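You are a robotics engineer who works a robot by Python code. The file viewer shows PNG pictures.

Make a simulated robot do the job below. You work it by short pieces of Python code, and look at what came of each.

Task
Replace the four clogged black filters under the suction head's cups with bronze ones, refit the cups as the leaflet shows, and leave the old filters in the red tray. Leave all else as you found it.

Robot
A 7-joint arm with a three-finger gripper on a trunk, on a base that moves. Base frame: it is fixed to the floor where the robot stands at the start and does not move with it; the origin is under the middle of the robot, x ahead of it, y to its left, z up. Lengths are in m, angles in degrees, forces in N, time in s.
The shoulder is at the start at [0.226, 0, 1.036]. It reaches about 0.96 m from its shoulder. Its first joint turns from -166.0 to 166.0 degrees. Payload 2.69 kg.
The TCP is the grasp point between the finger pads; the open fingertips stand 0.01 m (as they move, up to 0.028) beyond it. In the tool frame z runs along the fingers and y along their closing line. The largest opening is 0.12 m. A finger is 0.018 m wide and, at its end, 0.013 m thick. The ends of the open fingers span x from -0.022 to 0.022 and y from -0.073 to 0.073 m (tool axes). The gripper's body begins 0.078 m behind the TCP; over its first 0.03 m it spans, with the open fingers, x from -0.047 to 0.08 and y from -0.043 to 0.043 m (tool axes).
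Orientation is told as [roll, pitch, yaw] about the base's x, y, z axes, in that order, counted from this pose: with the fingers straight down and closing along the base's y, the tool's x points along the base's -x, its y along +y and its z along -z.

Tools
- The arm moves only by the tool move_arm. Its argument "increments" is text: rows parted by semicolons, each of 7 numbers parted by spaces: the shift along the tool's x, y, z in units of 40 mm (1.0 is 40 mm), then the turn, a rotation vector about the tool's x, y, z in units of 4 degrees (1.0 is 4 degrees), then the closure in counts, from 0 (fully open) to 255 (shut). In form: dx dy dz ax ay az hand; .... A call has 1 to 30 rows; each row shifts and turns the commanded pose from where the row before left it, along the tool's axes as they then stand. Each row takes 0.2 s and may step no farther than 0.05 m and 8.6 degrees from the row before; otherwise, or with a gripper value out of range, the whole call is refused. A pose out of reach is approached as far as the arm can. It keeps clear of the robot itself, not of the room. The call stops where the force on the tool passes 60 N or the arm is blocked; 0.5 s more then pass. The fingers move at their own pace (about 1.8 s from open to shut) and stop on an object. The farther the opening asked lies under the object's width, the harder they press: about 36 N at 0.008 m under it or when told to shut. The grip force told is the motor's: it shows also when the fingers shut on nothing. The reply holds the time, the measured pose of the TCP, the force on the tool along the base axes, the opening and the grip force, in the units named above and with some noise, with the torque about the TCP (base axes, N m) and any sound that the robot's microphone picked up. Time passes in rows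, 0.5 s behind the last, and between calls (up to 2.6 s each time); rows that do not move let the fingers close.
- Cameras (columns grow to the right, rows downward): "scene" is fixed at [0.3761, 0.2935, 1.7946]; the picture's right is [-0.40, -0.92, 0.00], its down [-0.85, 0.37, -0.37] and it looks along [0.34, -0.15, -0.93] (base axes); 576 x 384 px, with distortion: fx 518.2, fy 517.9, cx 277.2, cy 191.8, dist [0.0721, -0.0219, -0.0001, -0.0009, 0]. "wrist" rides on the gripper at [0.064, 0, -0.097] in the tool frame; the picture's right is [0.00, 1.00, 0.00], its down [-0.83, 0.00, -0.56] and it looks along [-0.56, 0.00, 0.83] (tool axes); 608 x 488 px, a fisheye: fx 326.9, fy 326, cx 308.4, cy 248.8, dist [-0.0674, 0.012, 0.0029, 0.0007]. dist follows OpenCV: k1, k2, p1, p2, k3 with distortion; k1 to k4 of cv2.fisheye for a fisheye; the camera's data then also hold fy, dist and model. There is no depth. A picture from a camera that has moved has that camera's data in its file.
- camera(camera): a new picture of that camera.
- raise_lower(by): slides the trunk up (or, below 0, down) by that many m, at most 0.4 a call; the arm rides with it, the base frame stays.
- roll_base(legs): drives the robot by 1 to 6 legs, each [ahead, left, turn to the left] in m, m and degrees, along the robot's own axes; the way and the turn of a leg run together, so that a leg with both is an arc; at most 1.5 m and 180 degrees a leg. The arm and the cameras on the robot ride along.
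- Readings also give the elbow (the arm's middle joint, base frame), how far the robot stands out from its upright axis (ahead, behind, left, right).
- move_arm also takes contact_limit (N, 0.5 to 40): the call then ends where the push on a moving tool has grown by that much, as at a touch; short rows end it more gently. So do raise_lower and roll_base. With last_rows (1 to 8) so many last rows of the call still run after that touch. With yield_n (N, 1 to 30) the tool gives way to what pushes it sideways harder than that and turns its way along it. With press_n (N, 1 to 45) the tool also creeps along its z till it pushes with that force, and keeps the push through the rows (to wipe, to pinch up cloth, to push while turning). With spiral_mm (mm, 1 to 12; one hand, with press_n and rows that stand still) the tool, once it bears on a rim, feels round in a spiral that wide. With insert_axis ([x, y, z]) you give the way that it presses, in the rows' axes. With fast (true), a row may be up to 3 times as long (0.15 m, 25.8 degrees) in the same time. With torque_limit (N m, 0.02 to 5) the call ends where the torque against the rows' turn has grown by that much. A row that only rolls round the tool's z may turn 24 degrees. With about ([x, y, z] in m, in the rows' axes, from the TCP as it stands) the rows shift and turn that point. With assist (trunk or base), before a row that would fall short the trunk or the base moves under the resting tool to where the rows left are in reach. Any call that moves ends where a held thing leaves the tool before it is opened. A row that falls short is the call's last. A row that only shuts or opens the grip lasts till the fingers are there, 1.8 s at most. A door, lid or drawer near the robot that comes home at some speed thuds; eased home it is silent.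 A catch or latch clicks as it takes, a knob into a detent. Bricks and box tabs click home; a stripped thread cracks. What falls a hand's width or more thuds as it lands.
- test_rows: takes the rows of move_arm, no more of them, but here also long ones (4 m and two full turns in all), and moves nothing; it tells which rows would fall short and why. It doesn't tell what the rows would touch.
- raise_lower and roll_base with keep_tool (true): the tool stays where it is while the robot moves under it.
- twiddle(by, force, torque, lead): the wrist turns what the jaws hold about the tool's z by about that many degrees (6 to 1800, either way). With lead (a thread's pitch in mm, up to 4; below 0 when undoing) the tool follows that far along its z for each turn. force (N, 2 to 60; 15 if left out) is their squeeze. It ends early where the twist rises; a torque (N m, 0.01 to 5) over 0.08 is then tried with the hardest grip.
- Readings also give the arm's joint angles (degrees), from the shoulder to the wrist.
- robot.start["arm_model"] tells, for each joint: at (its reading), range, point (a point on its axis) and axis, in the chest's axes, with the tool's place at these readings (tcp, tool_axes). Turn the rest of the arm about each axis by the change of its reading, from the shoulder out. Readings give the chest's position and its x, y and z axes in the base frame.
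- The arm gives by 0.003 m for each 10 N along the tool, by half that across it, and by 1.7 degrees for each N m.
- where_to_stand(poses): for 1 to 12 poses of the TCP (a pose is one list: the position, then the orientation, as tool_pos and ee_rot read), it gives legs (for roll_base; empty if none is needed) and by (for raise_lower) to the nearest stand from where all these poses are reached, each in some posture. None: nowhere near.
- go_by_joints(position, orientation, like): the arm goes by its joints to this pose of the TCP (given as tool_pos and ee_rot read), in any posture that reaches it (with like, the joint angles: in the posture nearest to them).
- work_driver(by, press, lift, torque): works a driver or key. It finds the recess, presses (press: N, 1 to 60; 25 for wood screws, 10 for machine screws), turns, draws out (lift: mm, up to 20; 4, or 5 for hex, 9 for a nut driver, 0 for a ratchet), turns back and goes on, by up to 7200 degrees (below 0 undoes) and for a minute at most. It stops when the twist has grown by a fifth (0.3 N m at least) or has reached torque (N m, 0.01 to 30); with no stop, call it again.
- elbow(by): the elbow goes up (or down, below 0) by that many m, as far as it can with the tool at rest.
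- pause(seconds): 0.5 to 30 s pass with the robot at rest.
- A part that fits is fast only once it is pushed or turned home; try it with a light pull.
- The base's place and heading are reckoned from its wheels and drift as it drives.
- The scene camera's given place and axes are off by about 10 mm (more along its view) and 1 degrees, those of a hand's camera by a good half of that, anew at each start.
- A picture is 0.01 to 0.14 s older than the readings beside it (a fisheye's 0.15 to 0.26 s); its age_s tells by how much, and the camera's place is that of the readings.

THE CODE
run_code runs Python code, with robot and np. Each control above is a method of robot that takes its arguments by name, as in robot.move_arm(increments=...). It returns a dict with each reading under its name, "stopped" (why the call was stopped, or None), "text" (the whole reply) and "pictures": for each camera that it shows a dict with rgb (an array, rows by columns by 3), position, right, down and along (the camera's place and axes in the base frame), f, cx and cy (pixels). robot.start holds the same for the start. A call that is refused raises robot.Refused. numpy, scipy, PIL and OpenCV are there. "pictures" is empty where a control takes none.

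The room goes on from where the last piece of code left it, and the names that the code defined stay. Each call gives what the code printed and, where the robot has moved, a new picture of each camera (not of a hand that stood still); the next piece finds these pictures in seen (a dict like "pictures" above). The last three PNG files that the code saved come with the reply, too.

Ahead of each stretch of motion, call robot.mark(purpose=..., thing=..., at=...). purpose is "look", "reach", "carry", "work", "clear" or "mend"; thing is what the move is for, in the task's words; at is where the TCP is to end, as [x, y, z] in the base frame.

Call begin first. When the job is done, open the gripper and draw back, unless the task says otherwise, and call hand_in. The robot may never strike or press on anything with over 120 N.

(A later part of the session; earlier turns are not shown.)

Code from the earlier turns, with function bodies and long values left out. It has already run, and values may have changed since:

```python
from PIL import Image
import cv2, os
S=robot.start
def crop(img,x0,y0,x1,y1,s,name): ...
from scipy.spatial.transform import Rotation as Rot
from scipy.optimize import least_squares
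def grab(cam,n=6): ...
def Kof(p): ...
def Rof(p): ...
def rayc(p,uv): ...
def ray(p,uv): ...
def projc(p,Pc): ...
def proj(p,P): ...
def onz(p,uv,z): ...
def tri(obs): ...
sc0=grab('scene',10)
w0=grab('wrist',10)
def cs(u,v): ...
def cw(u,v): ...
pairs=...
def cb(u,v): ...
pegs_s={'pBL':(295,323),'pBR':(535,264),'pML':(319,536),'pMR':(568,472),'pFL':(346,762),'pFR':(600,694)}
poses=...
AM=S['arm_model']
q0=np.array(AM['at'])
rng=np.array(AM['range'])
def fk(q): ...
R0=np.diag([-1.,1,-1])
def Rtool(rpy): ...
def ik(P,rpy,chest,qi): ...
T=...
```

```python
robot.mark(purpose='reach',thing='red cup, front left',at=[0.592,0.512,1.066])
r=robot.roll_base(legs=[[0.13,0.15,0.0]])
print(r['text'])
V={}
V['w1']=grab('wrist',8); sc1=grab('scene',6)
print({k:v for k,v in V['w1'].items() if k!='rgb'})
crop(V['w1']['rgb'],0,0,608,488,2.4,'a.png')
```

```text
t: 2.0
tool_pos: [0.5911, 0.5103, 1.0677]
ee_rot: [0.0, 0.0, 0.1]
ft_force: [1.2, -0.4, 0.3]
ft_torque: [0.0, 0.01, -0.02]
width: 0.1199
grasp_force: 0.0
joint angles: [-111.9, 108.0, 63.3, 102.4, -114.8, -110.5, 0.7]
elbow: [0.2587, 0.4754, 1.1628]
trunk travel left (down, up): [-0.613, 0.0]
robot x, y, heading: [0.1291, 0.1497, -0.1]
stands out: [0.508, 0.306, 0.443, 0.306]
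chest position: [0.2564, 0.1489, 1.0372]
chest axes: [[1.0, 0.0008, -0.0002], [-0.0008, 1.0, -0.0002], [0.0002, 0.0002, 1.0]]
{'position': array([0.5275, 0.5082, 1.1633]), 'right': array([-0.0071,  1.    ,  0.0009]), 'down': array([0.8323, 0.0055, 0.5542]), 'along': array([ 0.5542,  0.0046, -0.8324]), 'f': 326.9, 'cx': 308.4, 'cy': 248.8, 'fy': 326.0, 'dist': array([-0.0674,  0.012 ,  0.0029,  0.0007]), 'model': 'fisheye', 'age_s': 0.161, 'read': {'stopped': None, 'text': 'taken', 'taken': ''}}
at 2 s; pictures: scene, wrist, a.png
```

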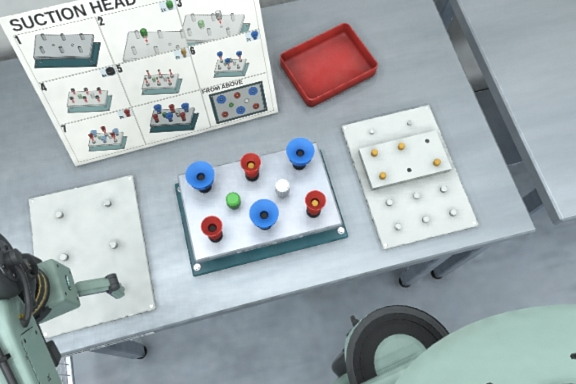

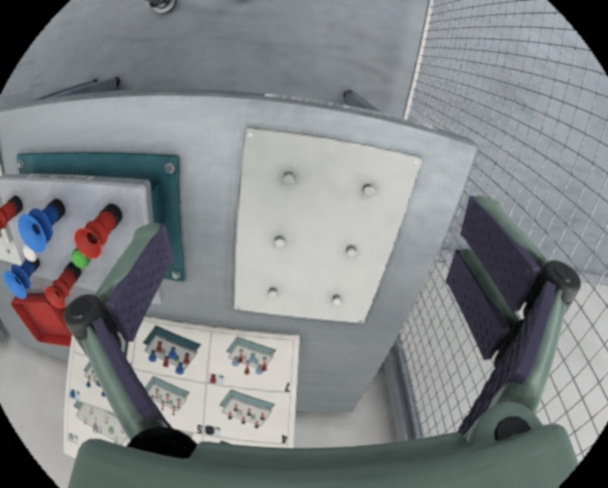

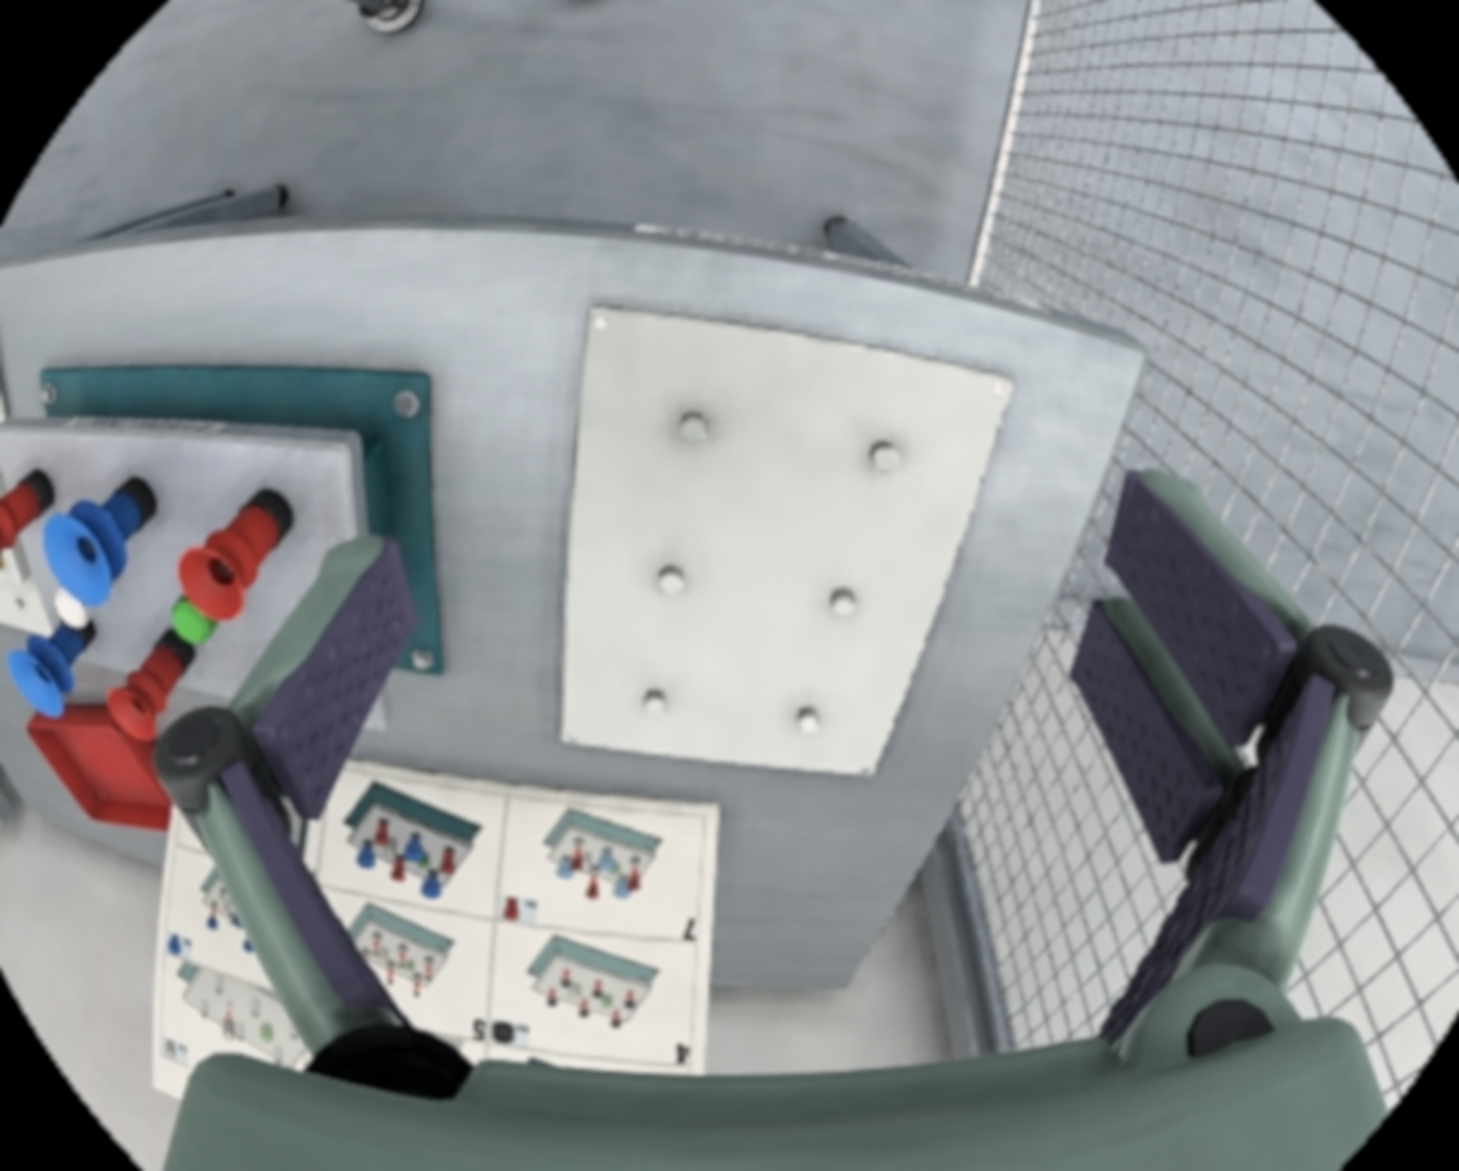

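```python
ps=[robot.camera(camera='wrist')['pictures']['wrist'] for i in range(30)]
P=np.array([p['position'] for p in ps]); print(P.mean(0),P.std(0))
Rs=Rot.from_matrix([Rof(p) for p in ps]); m=Rs.mean(); print(np.degrees((Rs*m.inv()).as_rotvec()).std(0)); print(m.as_matrix().T)
print(P[:5])
print(robot.test_rows(increments='-2.2 -5.5 2.2 0 0 0 100')['text'])
```

```text
[0.5275 0.5082 1.1633] [0. 0. 0.]
[0. 0. 0.]
[[-0.0071  1.      0.0008]
 [ 0.8324  0.0055  0.5542]
 [ 0.5542  0.0046 -0.8324]]
[[0.5275 0.5082 1.1633]
 [0.5275 0.5082 1.1633]
 [0.5275 0.5082 1.1633]
 [0.5275 0.5082 1.1633]
 [0.5275 0.5082 1.1633]]
every row is in reach
at 2 s; pictures: scene, wrist
```

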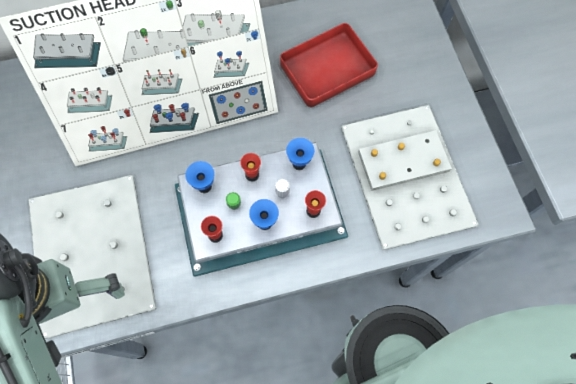

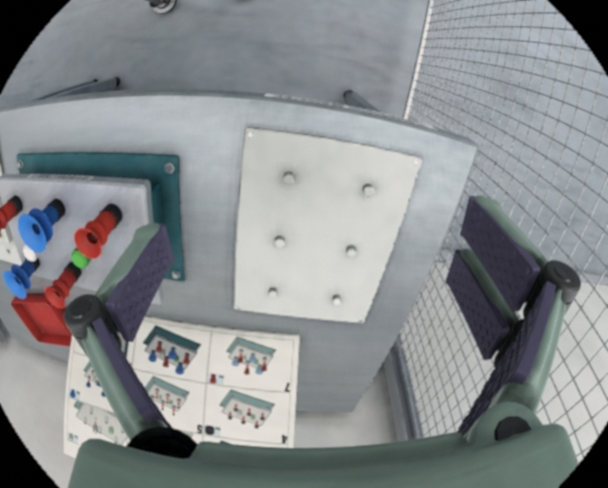

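```python
LOG=[]
st={'cmd':np.array([0.5918,0.5100,1.067]),'R':Rtool([0,0,0]),'hand':0}
def note(r):
    LOG.append(r); return r
def brief(r):
    keys=['t','tool_pos','ee_rot','ft_force','ft_torque','width','grasp_force']
    print(' | '.join(f"{k} {r.get(k)}" for k in keys),'| stopped',r['stopped'])
    extra=[l for l in r['text'].split('\n') if l.split(':')[0] not in keys+['joint angles','elbow','trunk travel left (down, up)','robot x, y, heading','stands out','chest position','chest axes']]
    if extra: print('   ',extra)
def path_pts(wps,start,vmax=0.036,acc=0.014,blend=0.02):
    # polyline with rounded corners, sampled with an eased speed
    W=[np.array(start,float)]+[np.array(w,float) for w in wps]
    pts=[W[0]]
    for i in range(1,len(W)-1):
        a=W[i]-W[i-1];b=W[i+1]-W[i];la=np.linalg.norm(a);lb=np.linalg.norm(b)
        d=min(blend,la*0.5,lb*0.5)
        p0=W[i]-a/la*d;p2=W[i]+b/lb*d
        for t in np.linspace(0,1,12): pts.append((1-t)**2*p0+2*t*(1-t)*W[i]+t*t*p2)
    pts.append(W[-1]);pts=np.array(pts)
    s=np.r_[0,np.cumsum(np.linalg.norm(np.diff(pts,axis=0),axis=1))];L=s[-1]
    n=1
    while True:
        v=np.minimum(vmax,acc*np.minimum(np.arange(n)+0.6,n-np.arange(n)-0.4))
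        if v.sum()>=L: break
        n+=1
    ss=np.cumsum(v)*L/v.sum()
    return np.array([[np.interp(x,s,pts[:,k]) for k in range(3)] for x in ss])
def mkrows(pts,hands,Rend=None):
    rows=[];p=st['cmd'].copy();R=st['R'].copy();n=len(pts)
    rv=np.zeros(3) if Rend is None else Rot.from_matrix(R.T@Rend).as_rotvec()/n
    for q,h in zip(pts,hands):
        d=R.T@(q-p)/0.04; a=np.degrees(rv)/4
        rows.append('%.5f %.5f %.5f %.5f %.5f %.5f %d'%(*d,*a,round(h))); p=q; R=R@Rot.from_rotvec(rv).as_matrix()
    return rows,p,R
def go(wps,hand=None,Rend=None,vmax=0.036,acc=0.014,blend=0.02,hfrom=0,tail=0,test=False,**kw):
    pts=path_pts(wps,st['cmd'],vmax,acc,blend)
    h0=st['hand'];h1=h0 if hand is None else hand
    hands=[h1 if i>=hfrom else h0 for i in range(len(pts))]
    rows,p,R=mkrows(pts,hands,Rend)
    rows+=['0 0 0 0 0 0 %d'%h1]*tail
    txt='; '.join(rows)
    t=robot.test_rows(increments=txt)['text']
    if test or 'every row' not in t:
        print('TEST',len(rows),t); return None
    r=note(robot.move_arm(increments=txt,**kw)); st.update(cmd=p,R=R,hand=h1)
    if r['stopped']: st['cmd']=np.array(r['tool_pos'])
    brief(r); return r
def snap(name,n=6):
    V[name]=grab('wrist',n); V[name]['r']=LOG[-1] if LOG else None; return V[name]
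V['w1']['r']=r
robot.mark(purpose='reach',thing='red cup, front left',at=[0.684,0.289,0.935])
r=go([[0.64,0.39,1.03]],hand=60)
print(r['text'])
p=snap('w2'); print(p['position'],p['position']-r['tool_pos'],Rof(p).T)
print(r['pictures'].keys())
crop(p['rgb'],0,0,608,488,2.4,'a.png')
```

```text
t 3.7 | tool_pos [0.641, 0.3908, 1.0289] | ee_rot [0.1, 0.1, 0.1] | ft_force [-0.1, 0.1, -0.5] | ft_torque [-0.01, 0.0, 0.01] | width 0.092 | grasp_force 0.0 | stopped None
    ["joints allow a turn about the tool's z of: [190.0, 0.0]"]
t: 3.7
tool_pos: [0.641, 0.3908, 1.0289]
ee_rot: [0.1, 0.1, 0.1]
ft_force: [-0.1, 0.1, -0.5]
ft_torque: [-0.01, 0.0, 0.01]
width: 0.092
grasp_force: 0.0
joint angles: [-105.5, 111.4, 65.1, 116.9, -120.6, -100.7, -19.1]
elbow: [0.2997, 0.4788, 1.1802]
joints allow a turn about the tool's z of: [190.0, 0.0]
trunk travel left (down, up): [-0.613, 0.0]
robot x, y, heading: [0.1294, 0.1501, -0.1]
stands out: [0.557, 0.306, 0.4, 0.306]
chest position: [0.2573, 0.1487, 1.0351]
chest axes: [[1.0, 0.0008, -0.0001], [-0.0008, 1.0, 0.0001], [0.0001, -0.0001, 1.0]]
[0.5761 0.3894 1.1256] [-0.0649 -0.0014  0.0967] [[-0.0065  1.      0.0026]
 [ 0.8318  0.004   0.5551]
 [ 0.555   0.0058 -0.8318]]
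dict_keys([])
at 4 s; pictures: scene, wrist, a.png
```

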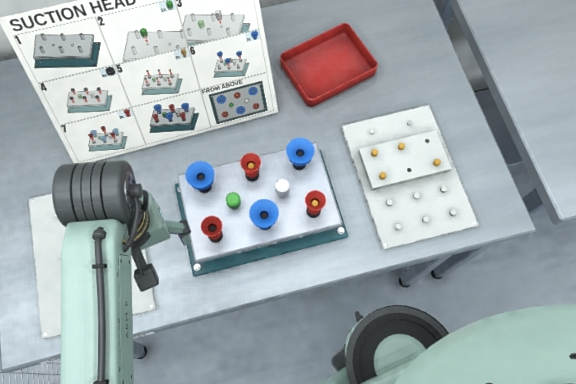

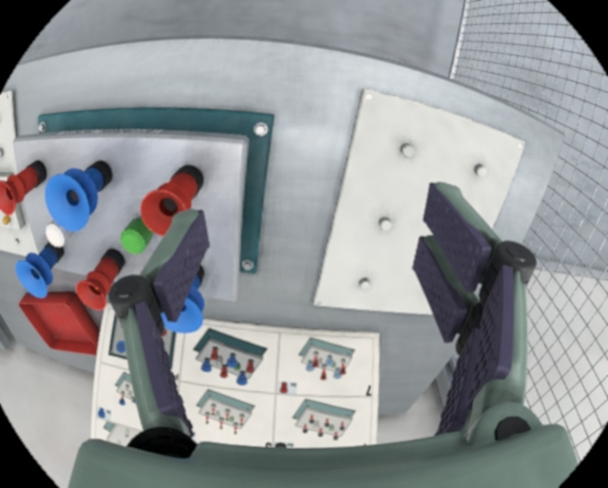

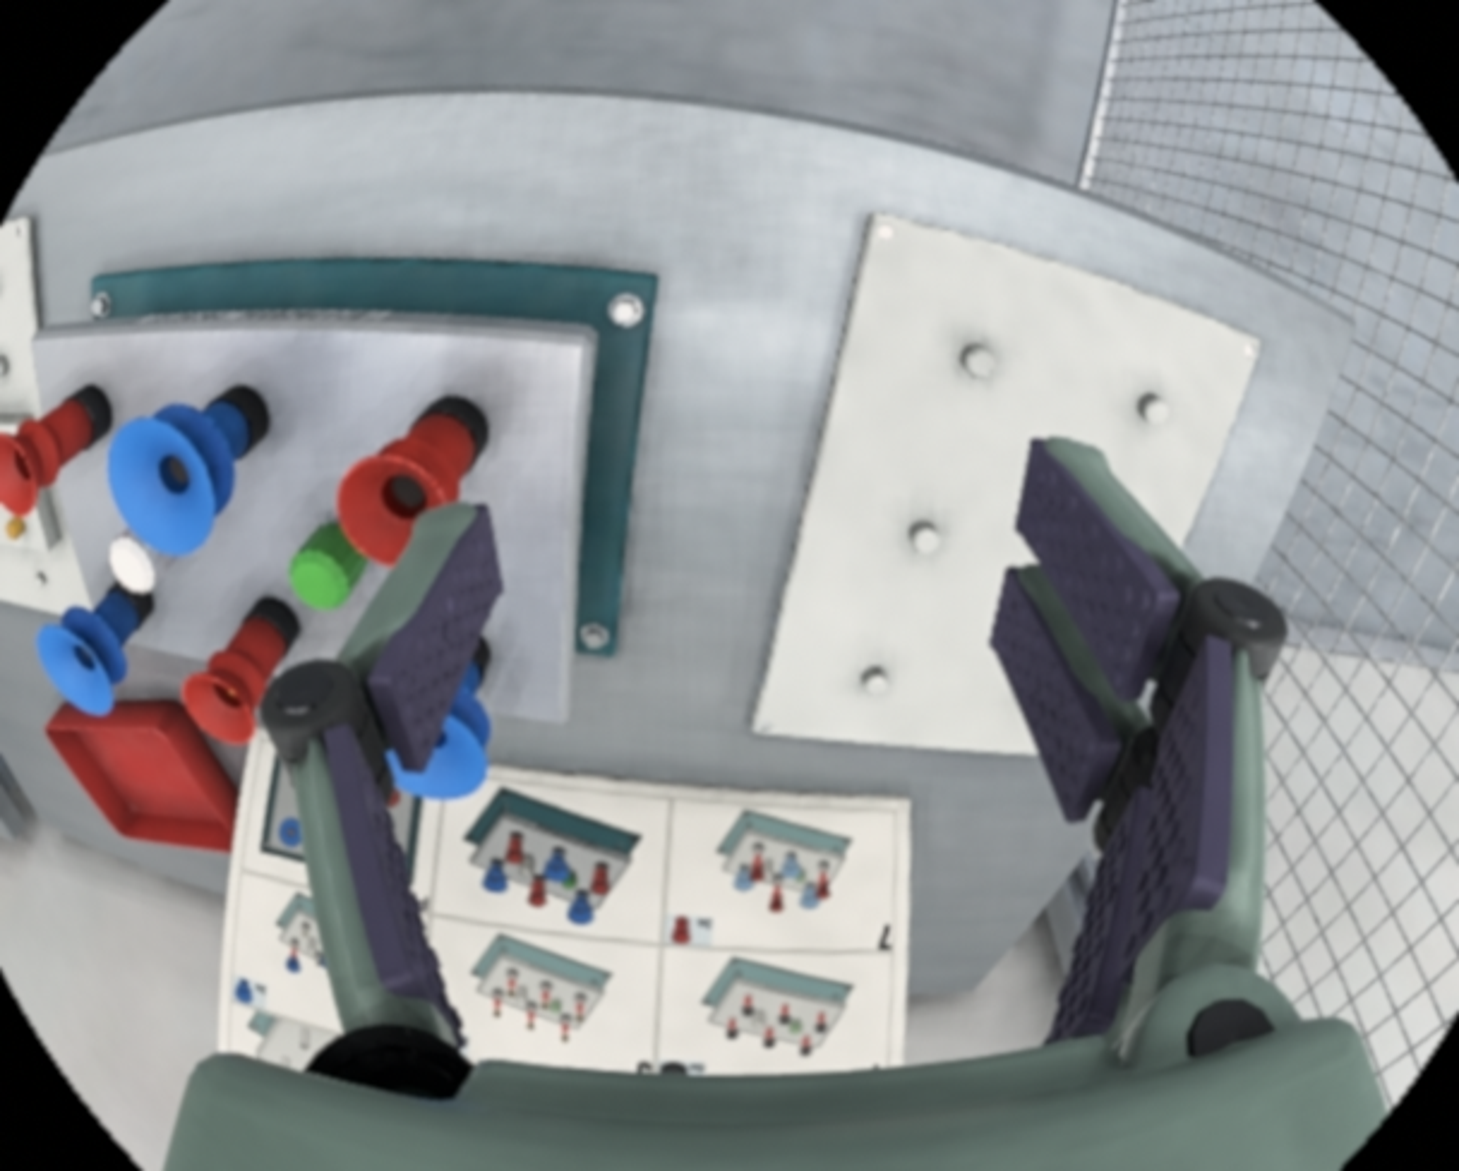

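```python
def c24(u,v): return (u/2.4-0.5+0.2,v/2.4-0.5+0.2)
for k,(a,b) in {'redFL':((211,582),(392,509)),'blueFM':((78,559),(162,486)),'green':((191,624),(319,581)),'screwFL':((406,404),(625,311)),'pFR':((693,430),(978,364)),'pMR':((671,581),(925,541)),'pFL':((886,458),(1154,411))}.items():
    print(k,tri([(V['w1'],c24(*a)),(V['w2'],c24(*b))]))
```

```text
redFL (array([0.6681, 0.2918, 0.9427]), [array([0.1, 0.2]), array([-0.1, -0.2])])
blueFM (array([0.6546, 0.2018, 0.9433]), [array([0.1, 0.2]), array([-0.1, -0.3])])
green (array([0.7094, 0.2397, 0.916 ]), [array([0., 0.]), array([-0., -0.])])
screwFL (array([0.6423, 0.3446, 0.8208]), [array([0.2, 0.5]), array([-0.2, -0.7])])
pFR (array([0.6601, 0.4875, 0.8254]), [array([0.1, 0.5]), array([-0.1, -0.6])])
pMR (array([0.7449, 0.4742, 0.8236]), [array([0.1, 1. ]), array([-0.2, -1.1])])
pFL (array([0.6743, 0.5792, 0.8219]), [array([0.1, 0.5]), array([-0.1, -0.5])])
at 4 s; pictures: none, as the robot has not moved
```

```python
r=go([[0.668,0.292,0.998]],hand=135)
p=snap('w3'); print(p['position'],p['position']-r['tool_pos'],Rof(p).T)
crop(p['rgb'],0,0,608,488,2.4,'a.png')
```

```text
t 5.2 | tool_pos [0.6676, 0.2924, 0.9961] | ee_rot [0.3, 0.1, 0.1] | ft_force [0.0, 0.4, 0.0] | ft_torque [0.01, 0.0, 0.03] | width 0.057 | grasp_force 0.0 | stopped None
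    ["joints allow a turn about the tool's z of: [210.0, 0.0]"]
[0.6032 0.2914 1.0925] [-0.0644 -0.001   0.0964] [[-0.0079  1.      0.0045]
 [ 0.832   0.004   0.5548]
 [ 0.5548  0.0081 -0.832 ]]
at 5 s; pictures: scene, wrist, a.png
```

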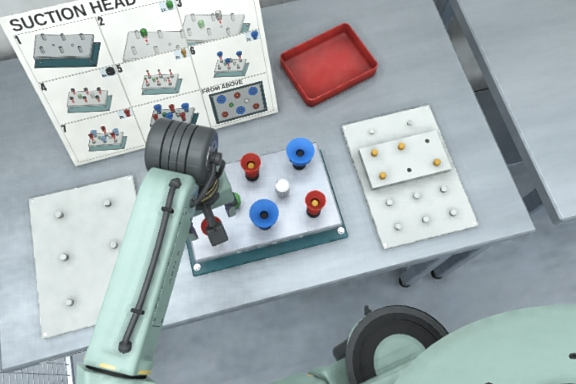

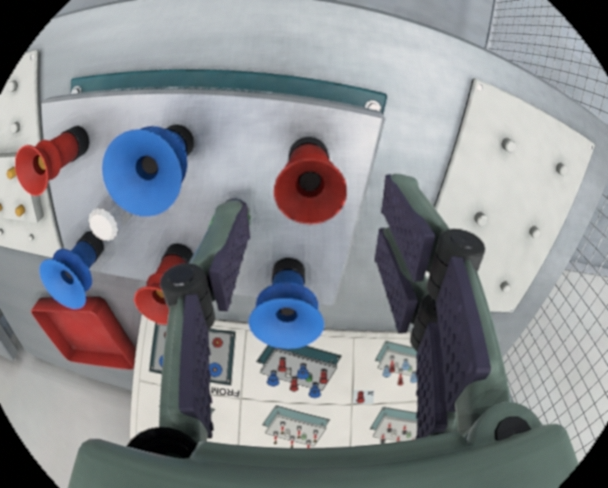

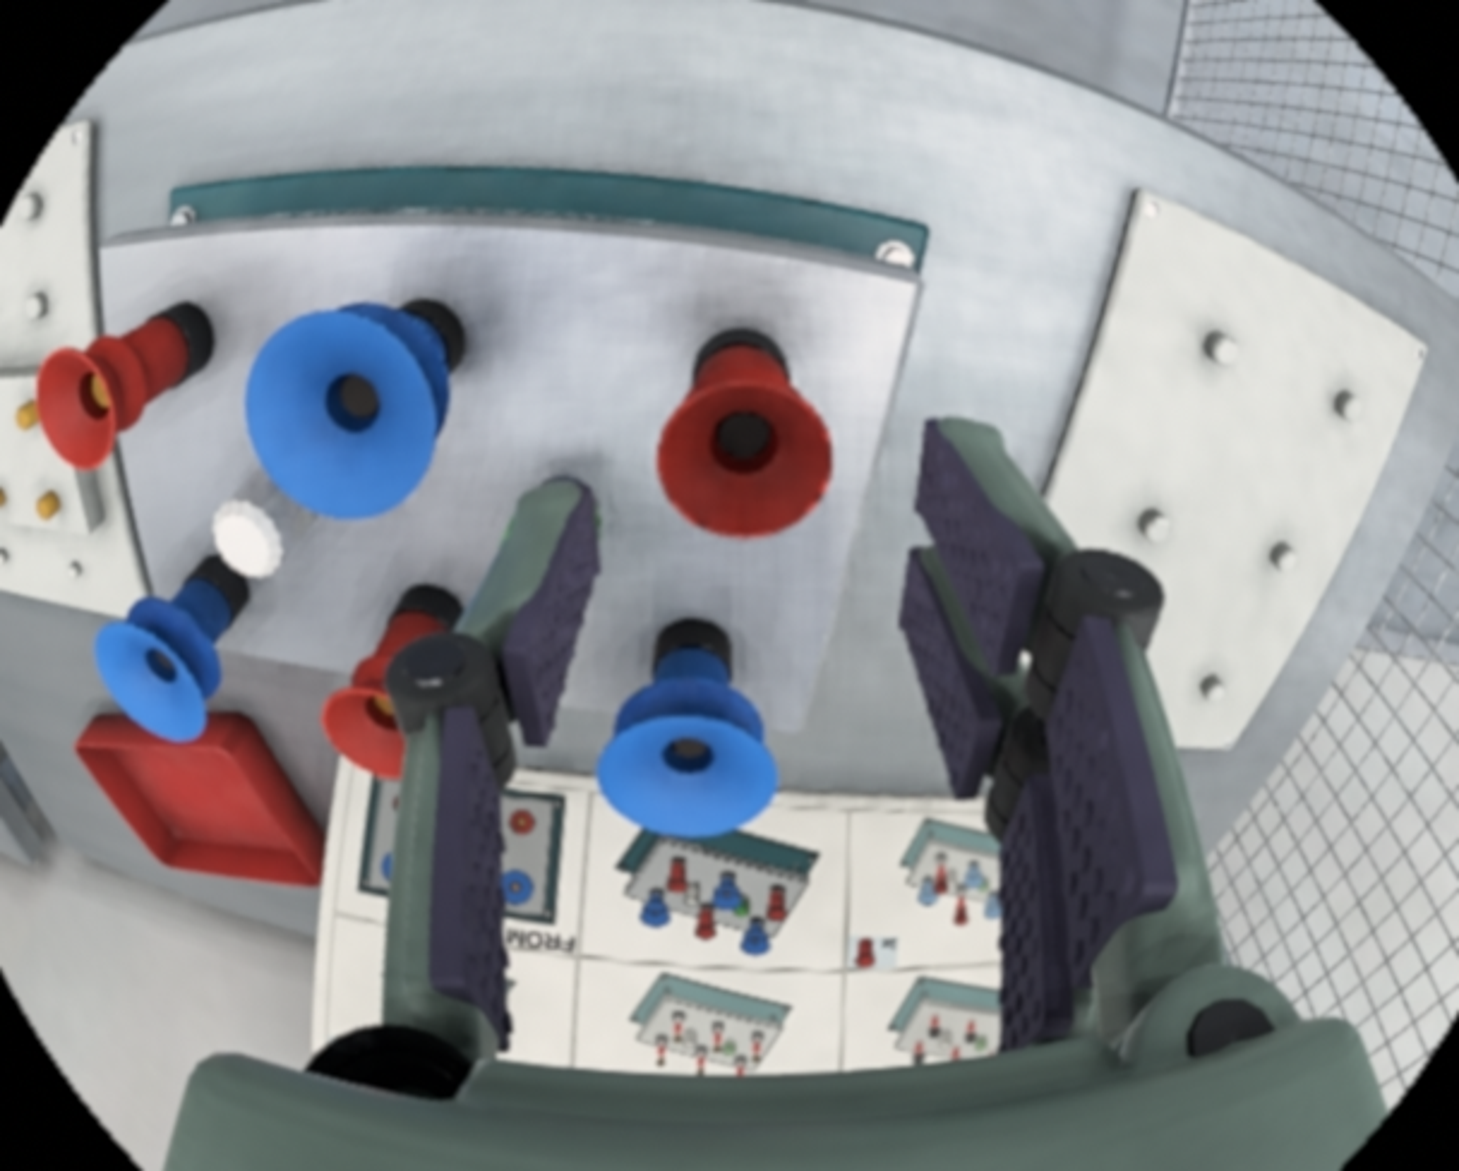

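```python
from PIL import ImageDraw
def zoom(img,x0,y0,x1,y1,s,grid=10,gamma=1.0,pts=None,lines=None):
    a=np.asarray(img).astype(float)
    if gamma!=1: a=255*(a/255)**gamma
    im=Image.fromarray(a.astype(np.uint8)).crop((x0,y0,x1,y1)).resize((int((x1-x0)*s),int((y1-y0)*s)),Image.BICUBIC)
    d=ImageDraw.Draw(im)
    f=lambda u,v:((u+0.5-x0)*s,(v+0.5-y0)*s)
    if grid:
        for u in range((x0//grid+1)*grid,x1,grid):
            X=f(u,0)[0]; d.line([(X,0),(X,8)],fill=(255,255,0)); d.text((X+2,8),str(u),fill=(255,255,0))
            for v in range((y0//grid+1)*grid,y1,grid):
                X,Y=f(u,v); d.point([(X,Y),(X+1,Y),(X-1,Y),(X,Y+1),(X,Y-1)],fill=(255,255,0))
        for v in range((y0//grid+1)*grid,y1,grid):
            Y=f(0,v)[1]; d.line([(0,Y),(8,Y)],fill=(255,255,0)); d.text((10,Y-5),str(v),fill=(255,255,0))
    if pts is not None:
        for u,v in pts:
            X,Y=f(u,v); d.ellipse([X-1.5,Y-1.5,X+1.5,Y+1.5],fill=(0,255,0))
    if lines is not None:
        for L in lines: d.line([f(u,v) for u,v in L],fill=(0,255,0),width=1)
    return im
def hcat(ims,name):
    W=sum(i.width for i in ims);H=max(i.height for i in ims);o=Image.new('RGB',(W,H));x=0
    for i in ims:o.paste(i,(x,0));x+=i.width
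    o.save(name)
hcat([zoom(V['w1']['rgb'],85,205,185,355,7,gamma=0.7),zoom(V['w1']['rgb'],435,185,555,375,6,gamma=0.7)],'a.png')
hcat([zoom(V['w2']['rgb'],125,195,225,335,7,gamma=0.7),zoom(V['w2']['rgb'],400,170,510,355,6,gamma=0.7)],'b.png')
hcat([zoom(V['w3']['rgb'],175,185,265,325,7,gamma=0.7),zoom(V['w3']['rgb'],360,160,460,345,6,gamma=0.7)],'c.png')
```

```text
at 5 s; pictures: a.png, b.png, c.png
```

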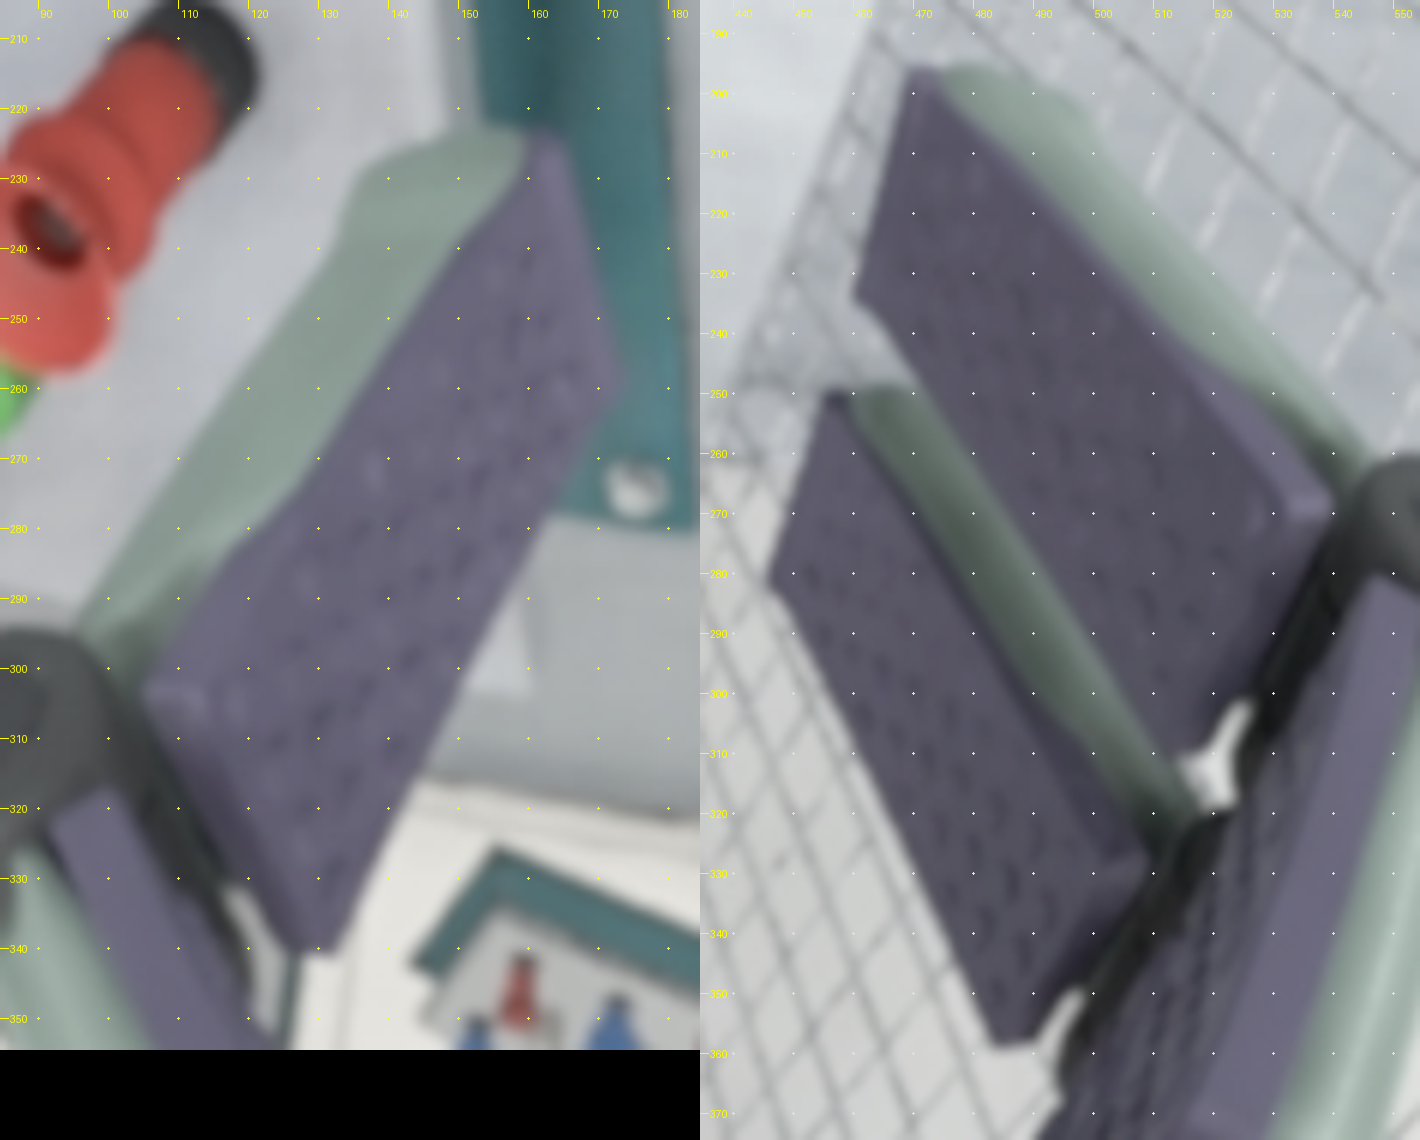

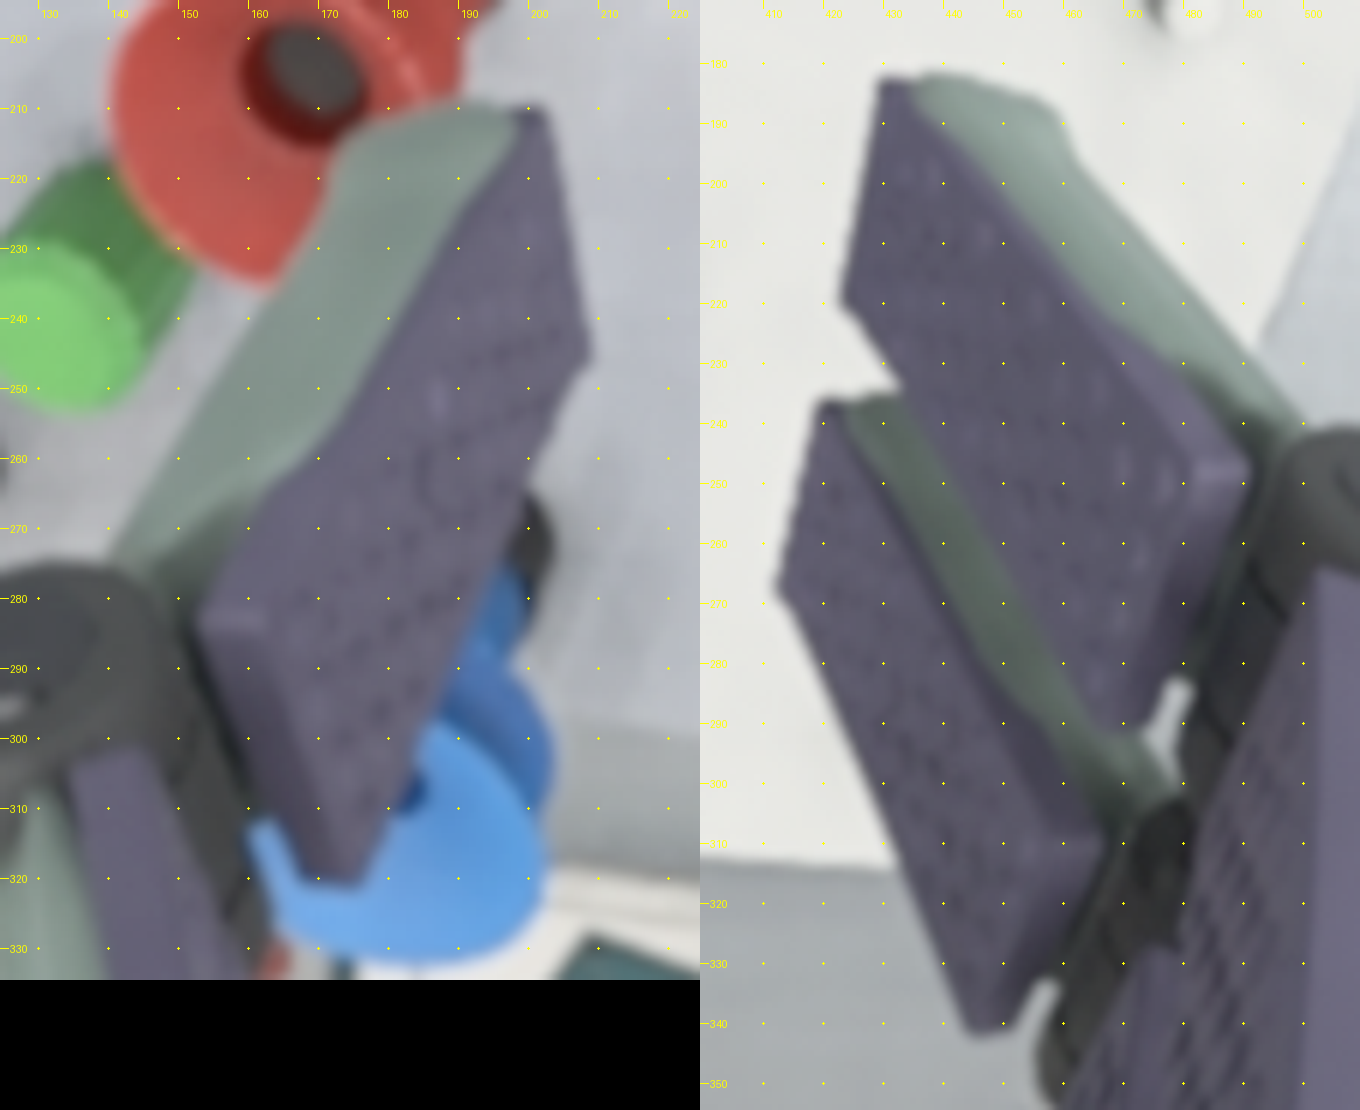

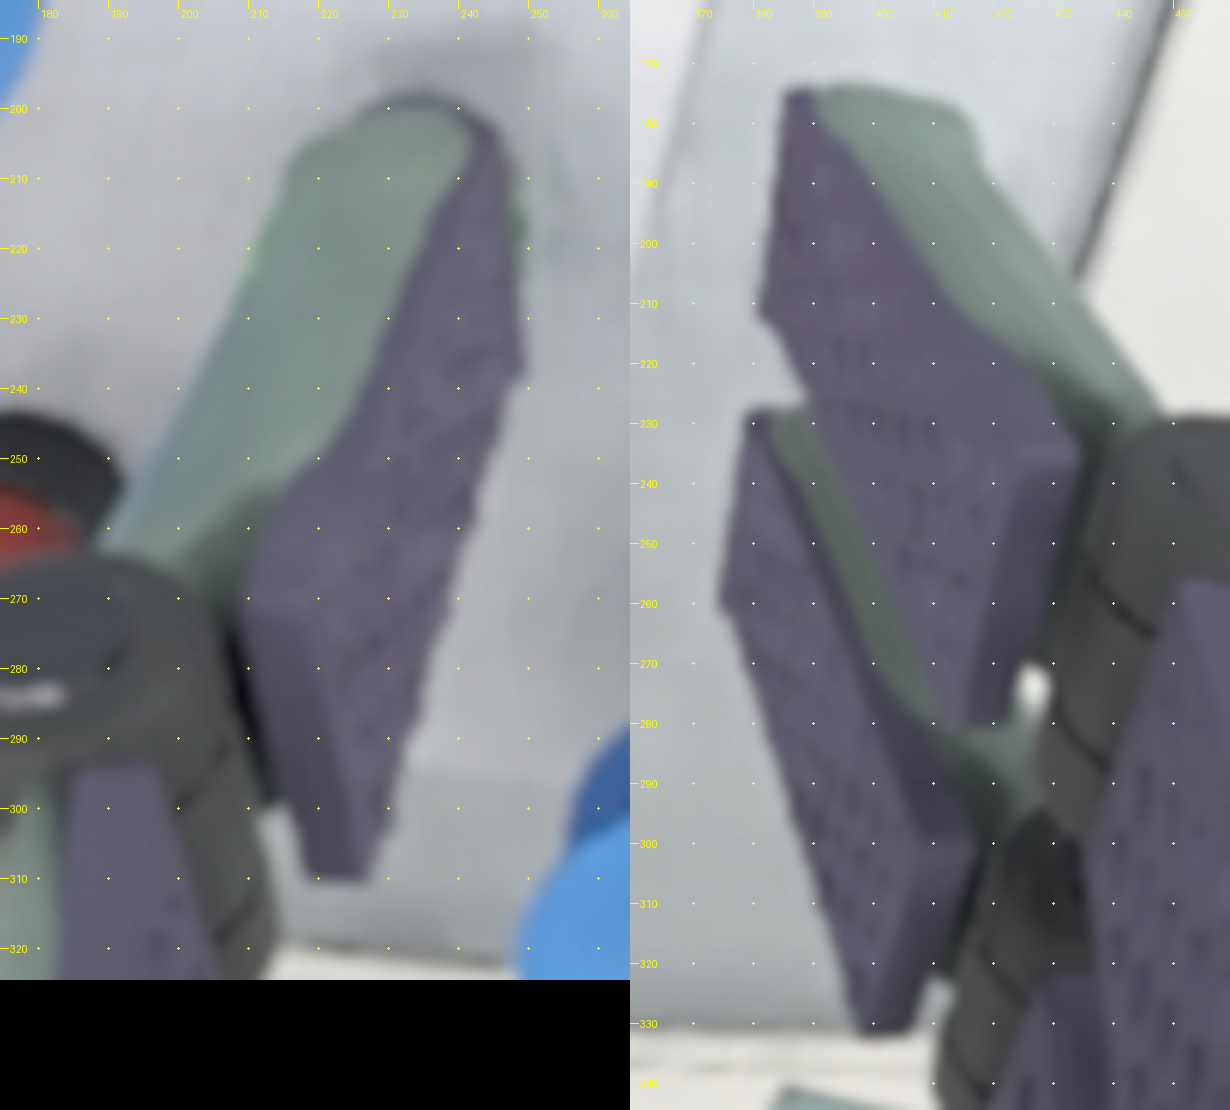

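```python
from scipy.ndimage import map_coordinates, gaussian_filter
def circ(c,r,n=72,ax=None):
    t=np.linspace(0,2*np.pi,n,endpoint=False)
    if ax is None: e1=np.array([1.,0,0]);e2=np.array([0,1.,0])
    else:
        ax=np.array(ax,float)/np.linalg.norm(ax);e1=np.cross([0,1,0],ax);e1/=np.linalg.norm(e1);e2=np.cross(ax,e1)
    return np.array(c)+r*(np.outer(np.cos(t),e1)+np.outer(np.sin(t),e2))
def chan(p,kind):
    a=p['rgb'].astype(float)
    if kind=='red': return a[...,0]-0.5*(a[...,1]+a[...,2])
    if kind=='blue': return a[...,2]-a[...,0]
    if kind=='green': return a[...,1]-0.5*(a[...,0]+a[...,2])
    if kind=='gold': return a[...,0]-a[...,2]
    if kind=='dark': return 255-a.mean(2)
    if kind=='light': return a.mean(2)
def edges(p,uv,kind,w=4,thr=12,outmax=None):
    I=chan(p,kind); tg=np.roll(uv,-1,0)-np.roll(uv,1,0); n=np.c_[tg[:,1],-tg[:,0]]; n/=np.linalg.norm(n,axis=1)[:,None]
    if np.mean(np.sum(n*(uv-uv.mean(0)),1))<0: n=-n
    s=np.arange(-w-3,w+3.01,0.25); out=[]
    for i,(q,d) in enumerate(zip(uv,n)):
        xy=q+np.outer(s,d); v=map_coordinates(I,[xy[:,1],xy[:,0]],order=1,mode='nearest'); g=-np.gradient(gaussian_filter(v,2),s)
        k=12+np.argmax(g[12:-12])
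        if g[k]<thr or k==12 or k==len(s)-13: continue
        if outmax is not None and v[k+12]>outmax: continue
        lo,hi=max(k-8,0),min(k+9,len(s)); ww=np.clip(g[lo:hi]-0.3*g[k],0,None); so=(ww*s[lo:hi]).sum()/ww.sum()
        out.append((i,q+so*d,d))
    return out
yaw=np.radians(-8.6); ex=np.array([np.cos(yaw),np.sin(yaw),0]); ey=np.array([-np.sin(yaw),np.cos(yaw),0])
FL=np.array([0.6681,0.2918,0.943])
cups={'FL':(FL,'red'),'FM':(FL-0.091*ey,'blue'),'FR':(FL-0.182*ey,'red'),'BL':(FL+0.096*ex,'blue'),'BM':(FL+0.096*ex-0.091*ey,'red'),'BR':(FL+0.096*ex-0.182*ey,'blue')}
rad={'red':0.0165,'blue':0.0235}
for i,v in enumerate(['w1','w2','w3']):
    L=[np.r_[proj(V[v],circ(c,rad[k])),proj(V[v],circ(c,rad[k]))[:1]] for c,k in cups.values()]
    zoom(V[v]['rgb'],0,110,370,370,4,grid=0,lines=L).save('abc'[i]+'.png')
```

```text
at 5 s; pictures: a.png, b.png, c.png
```

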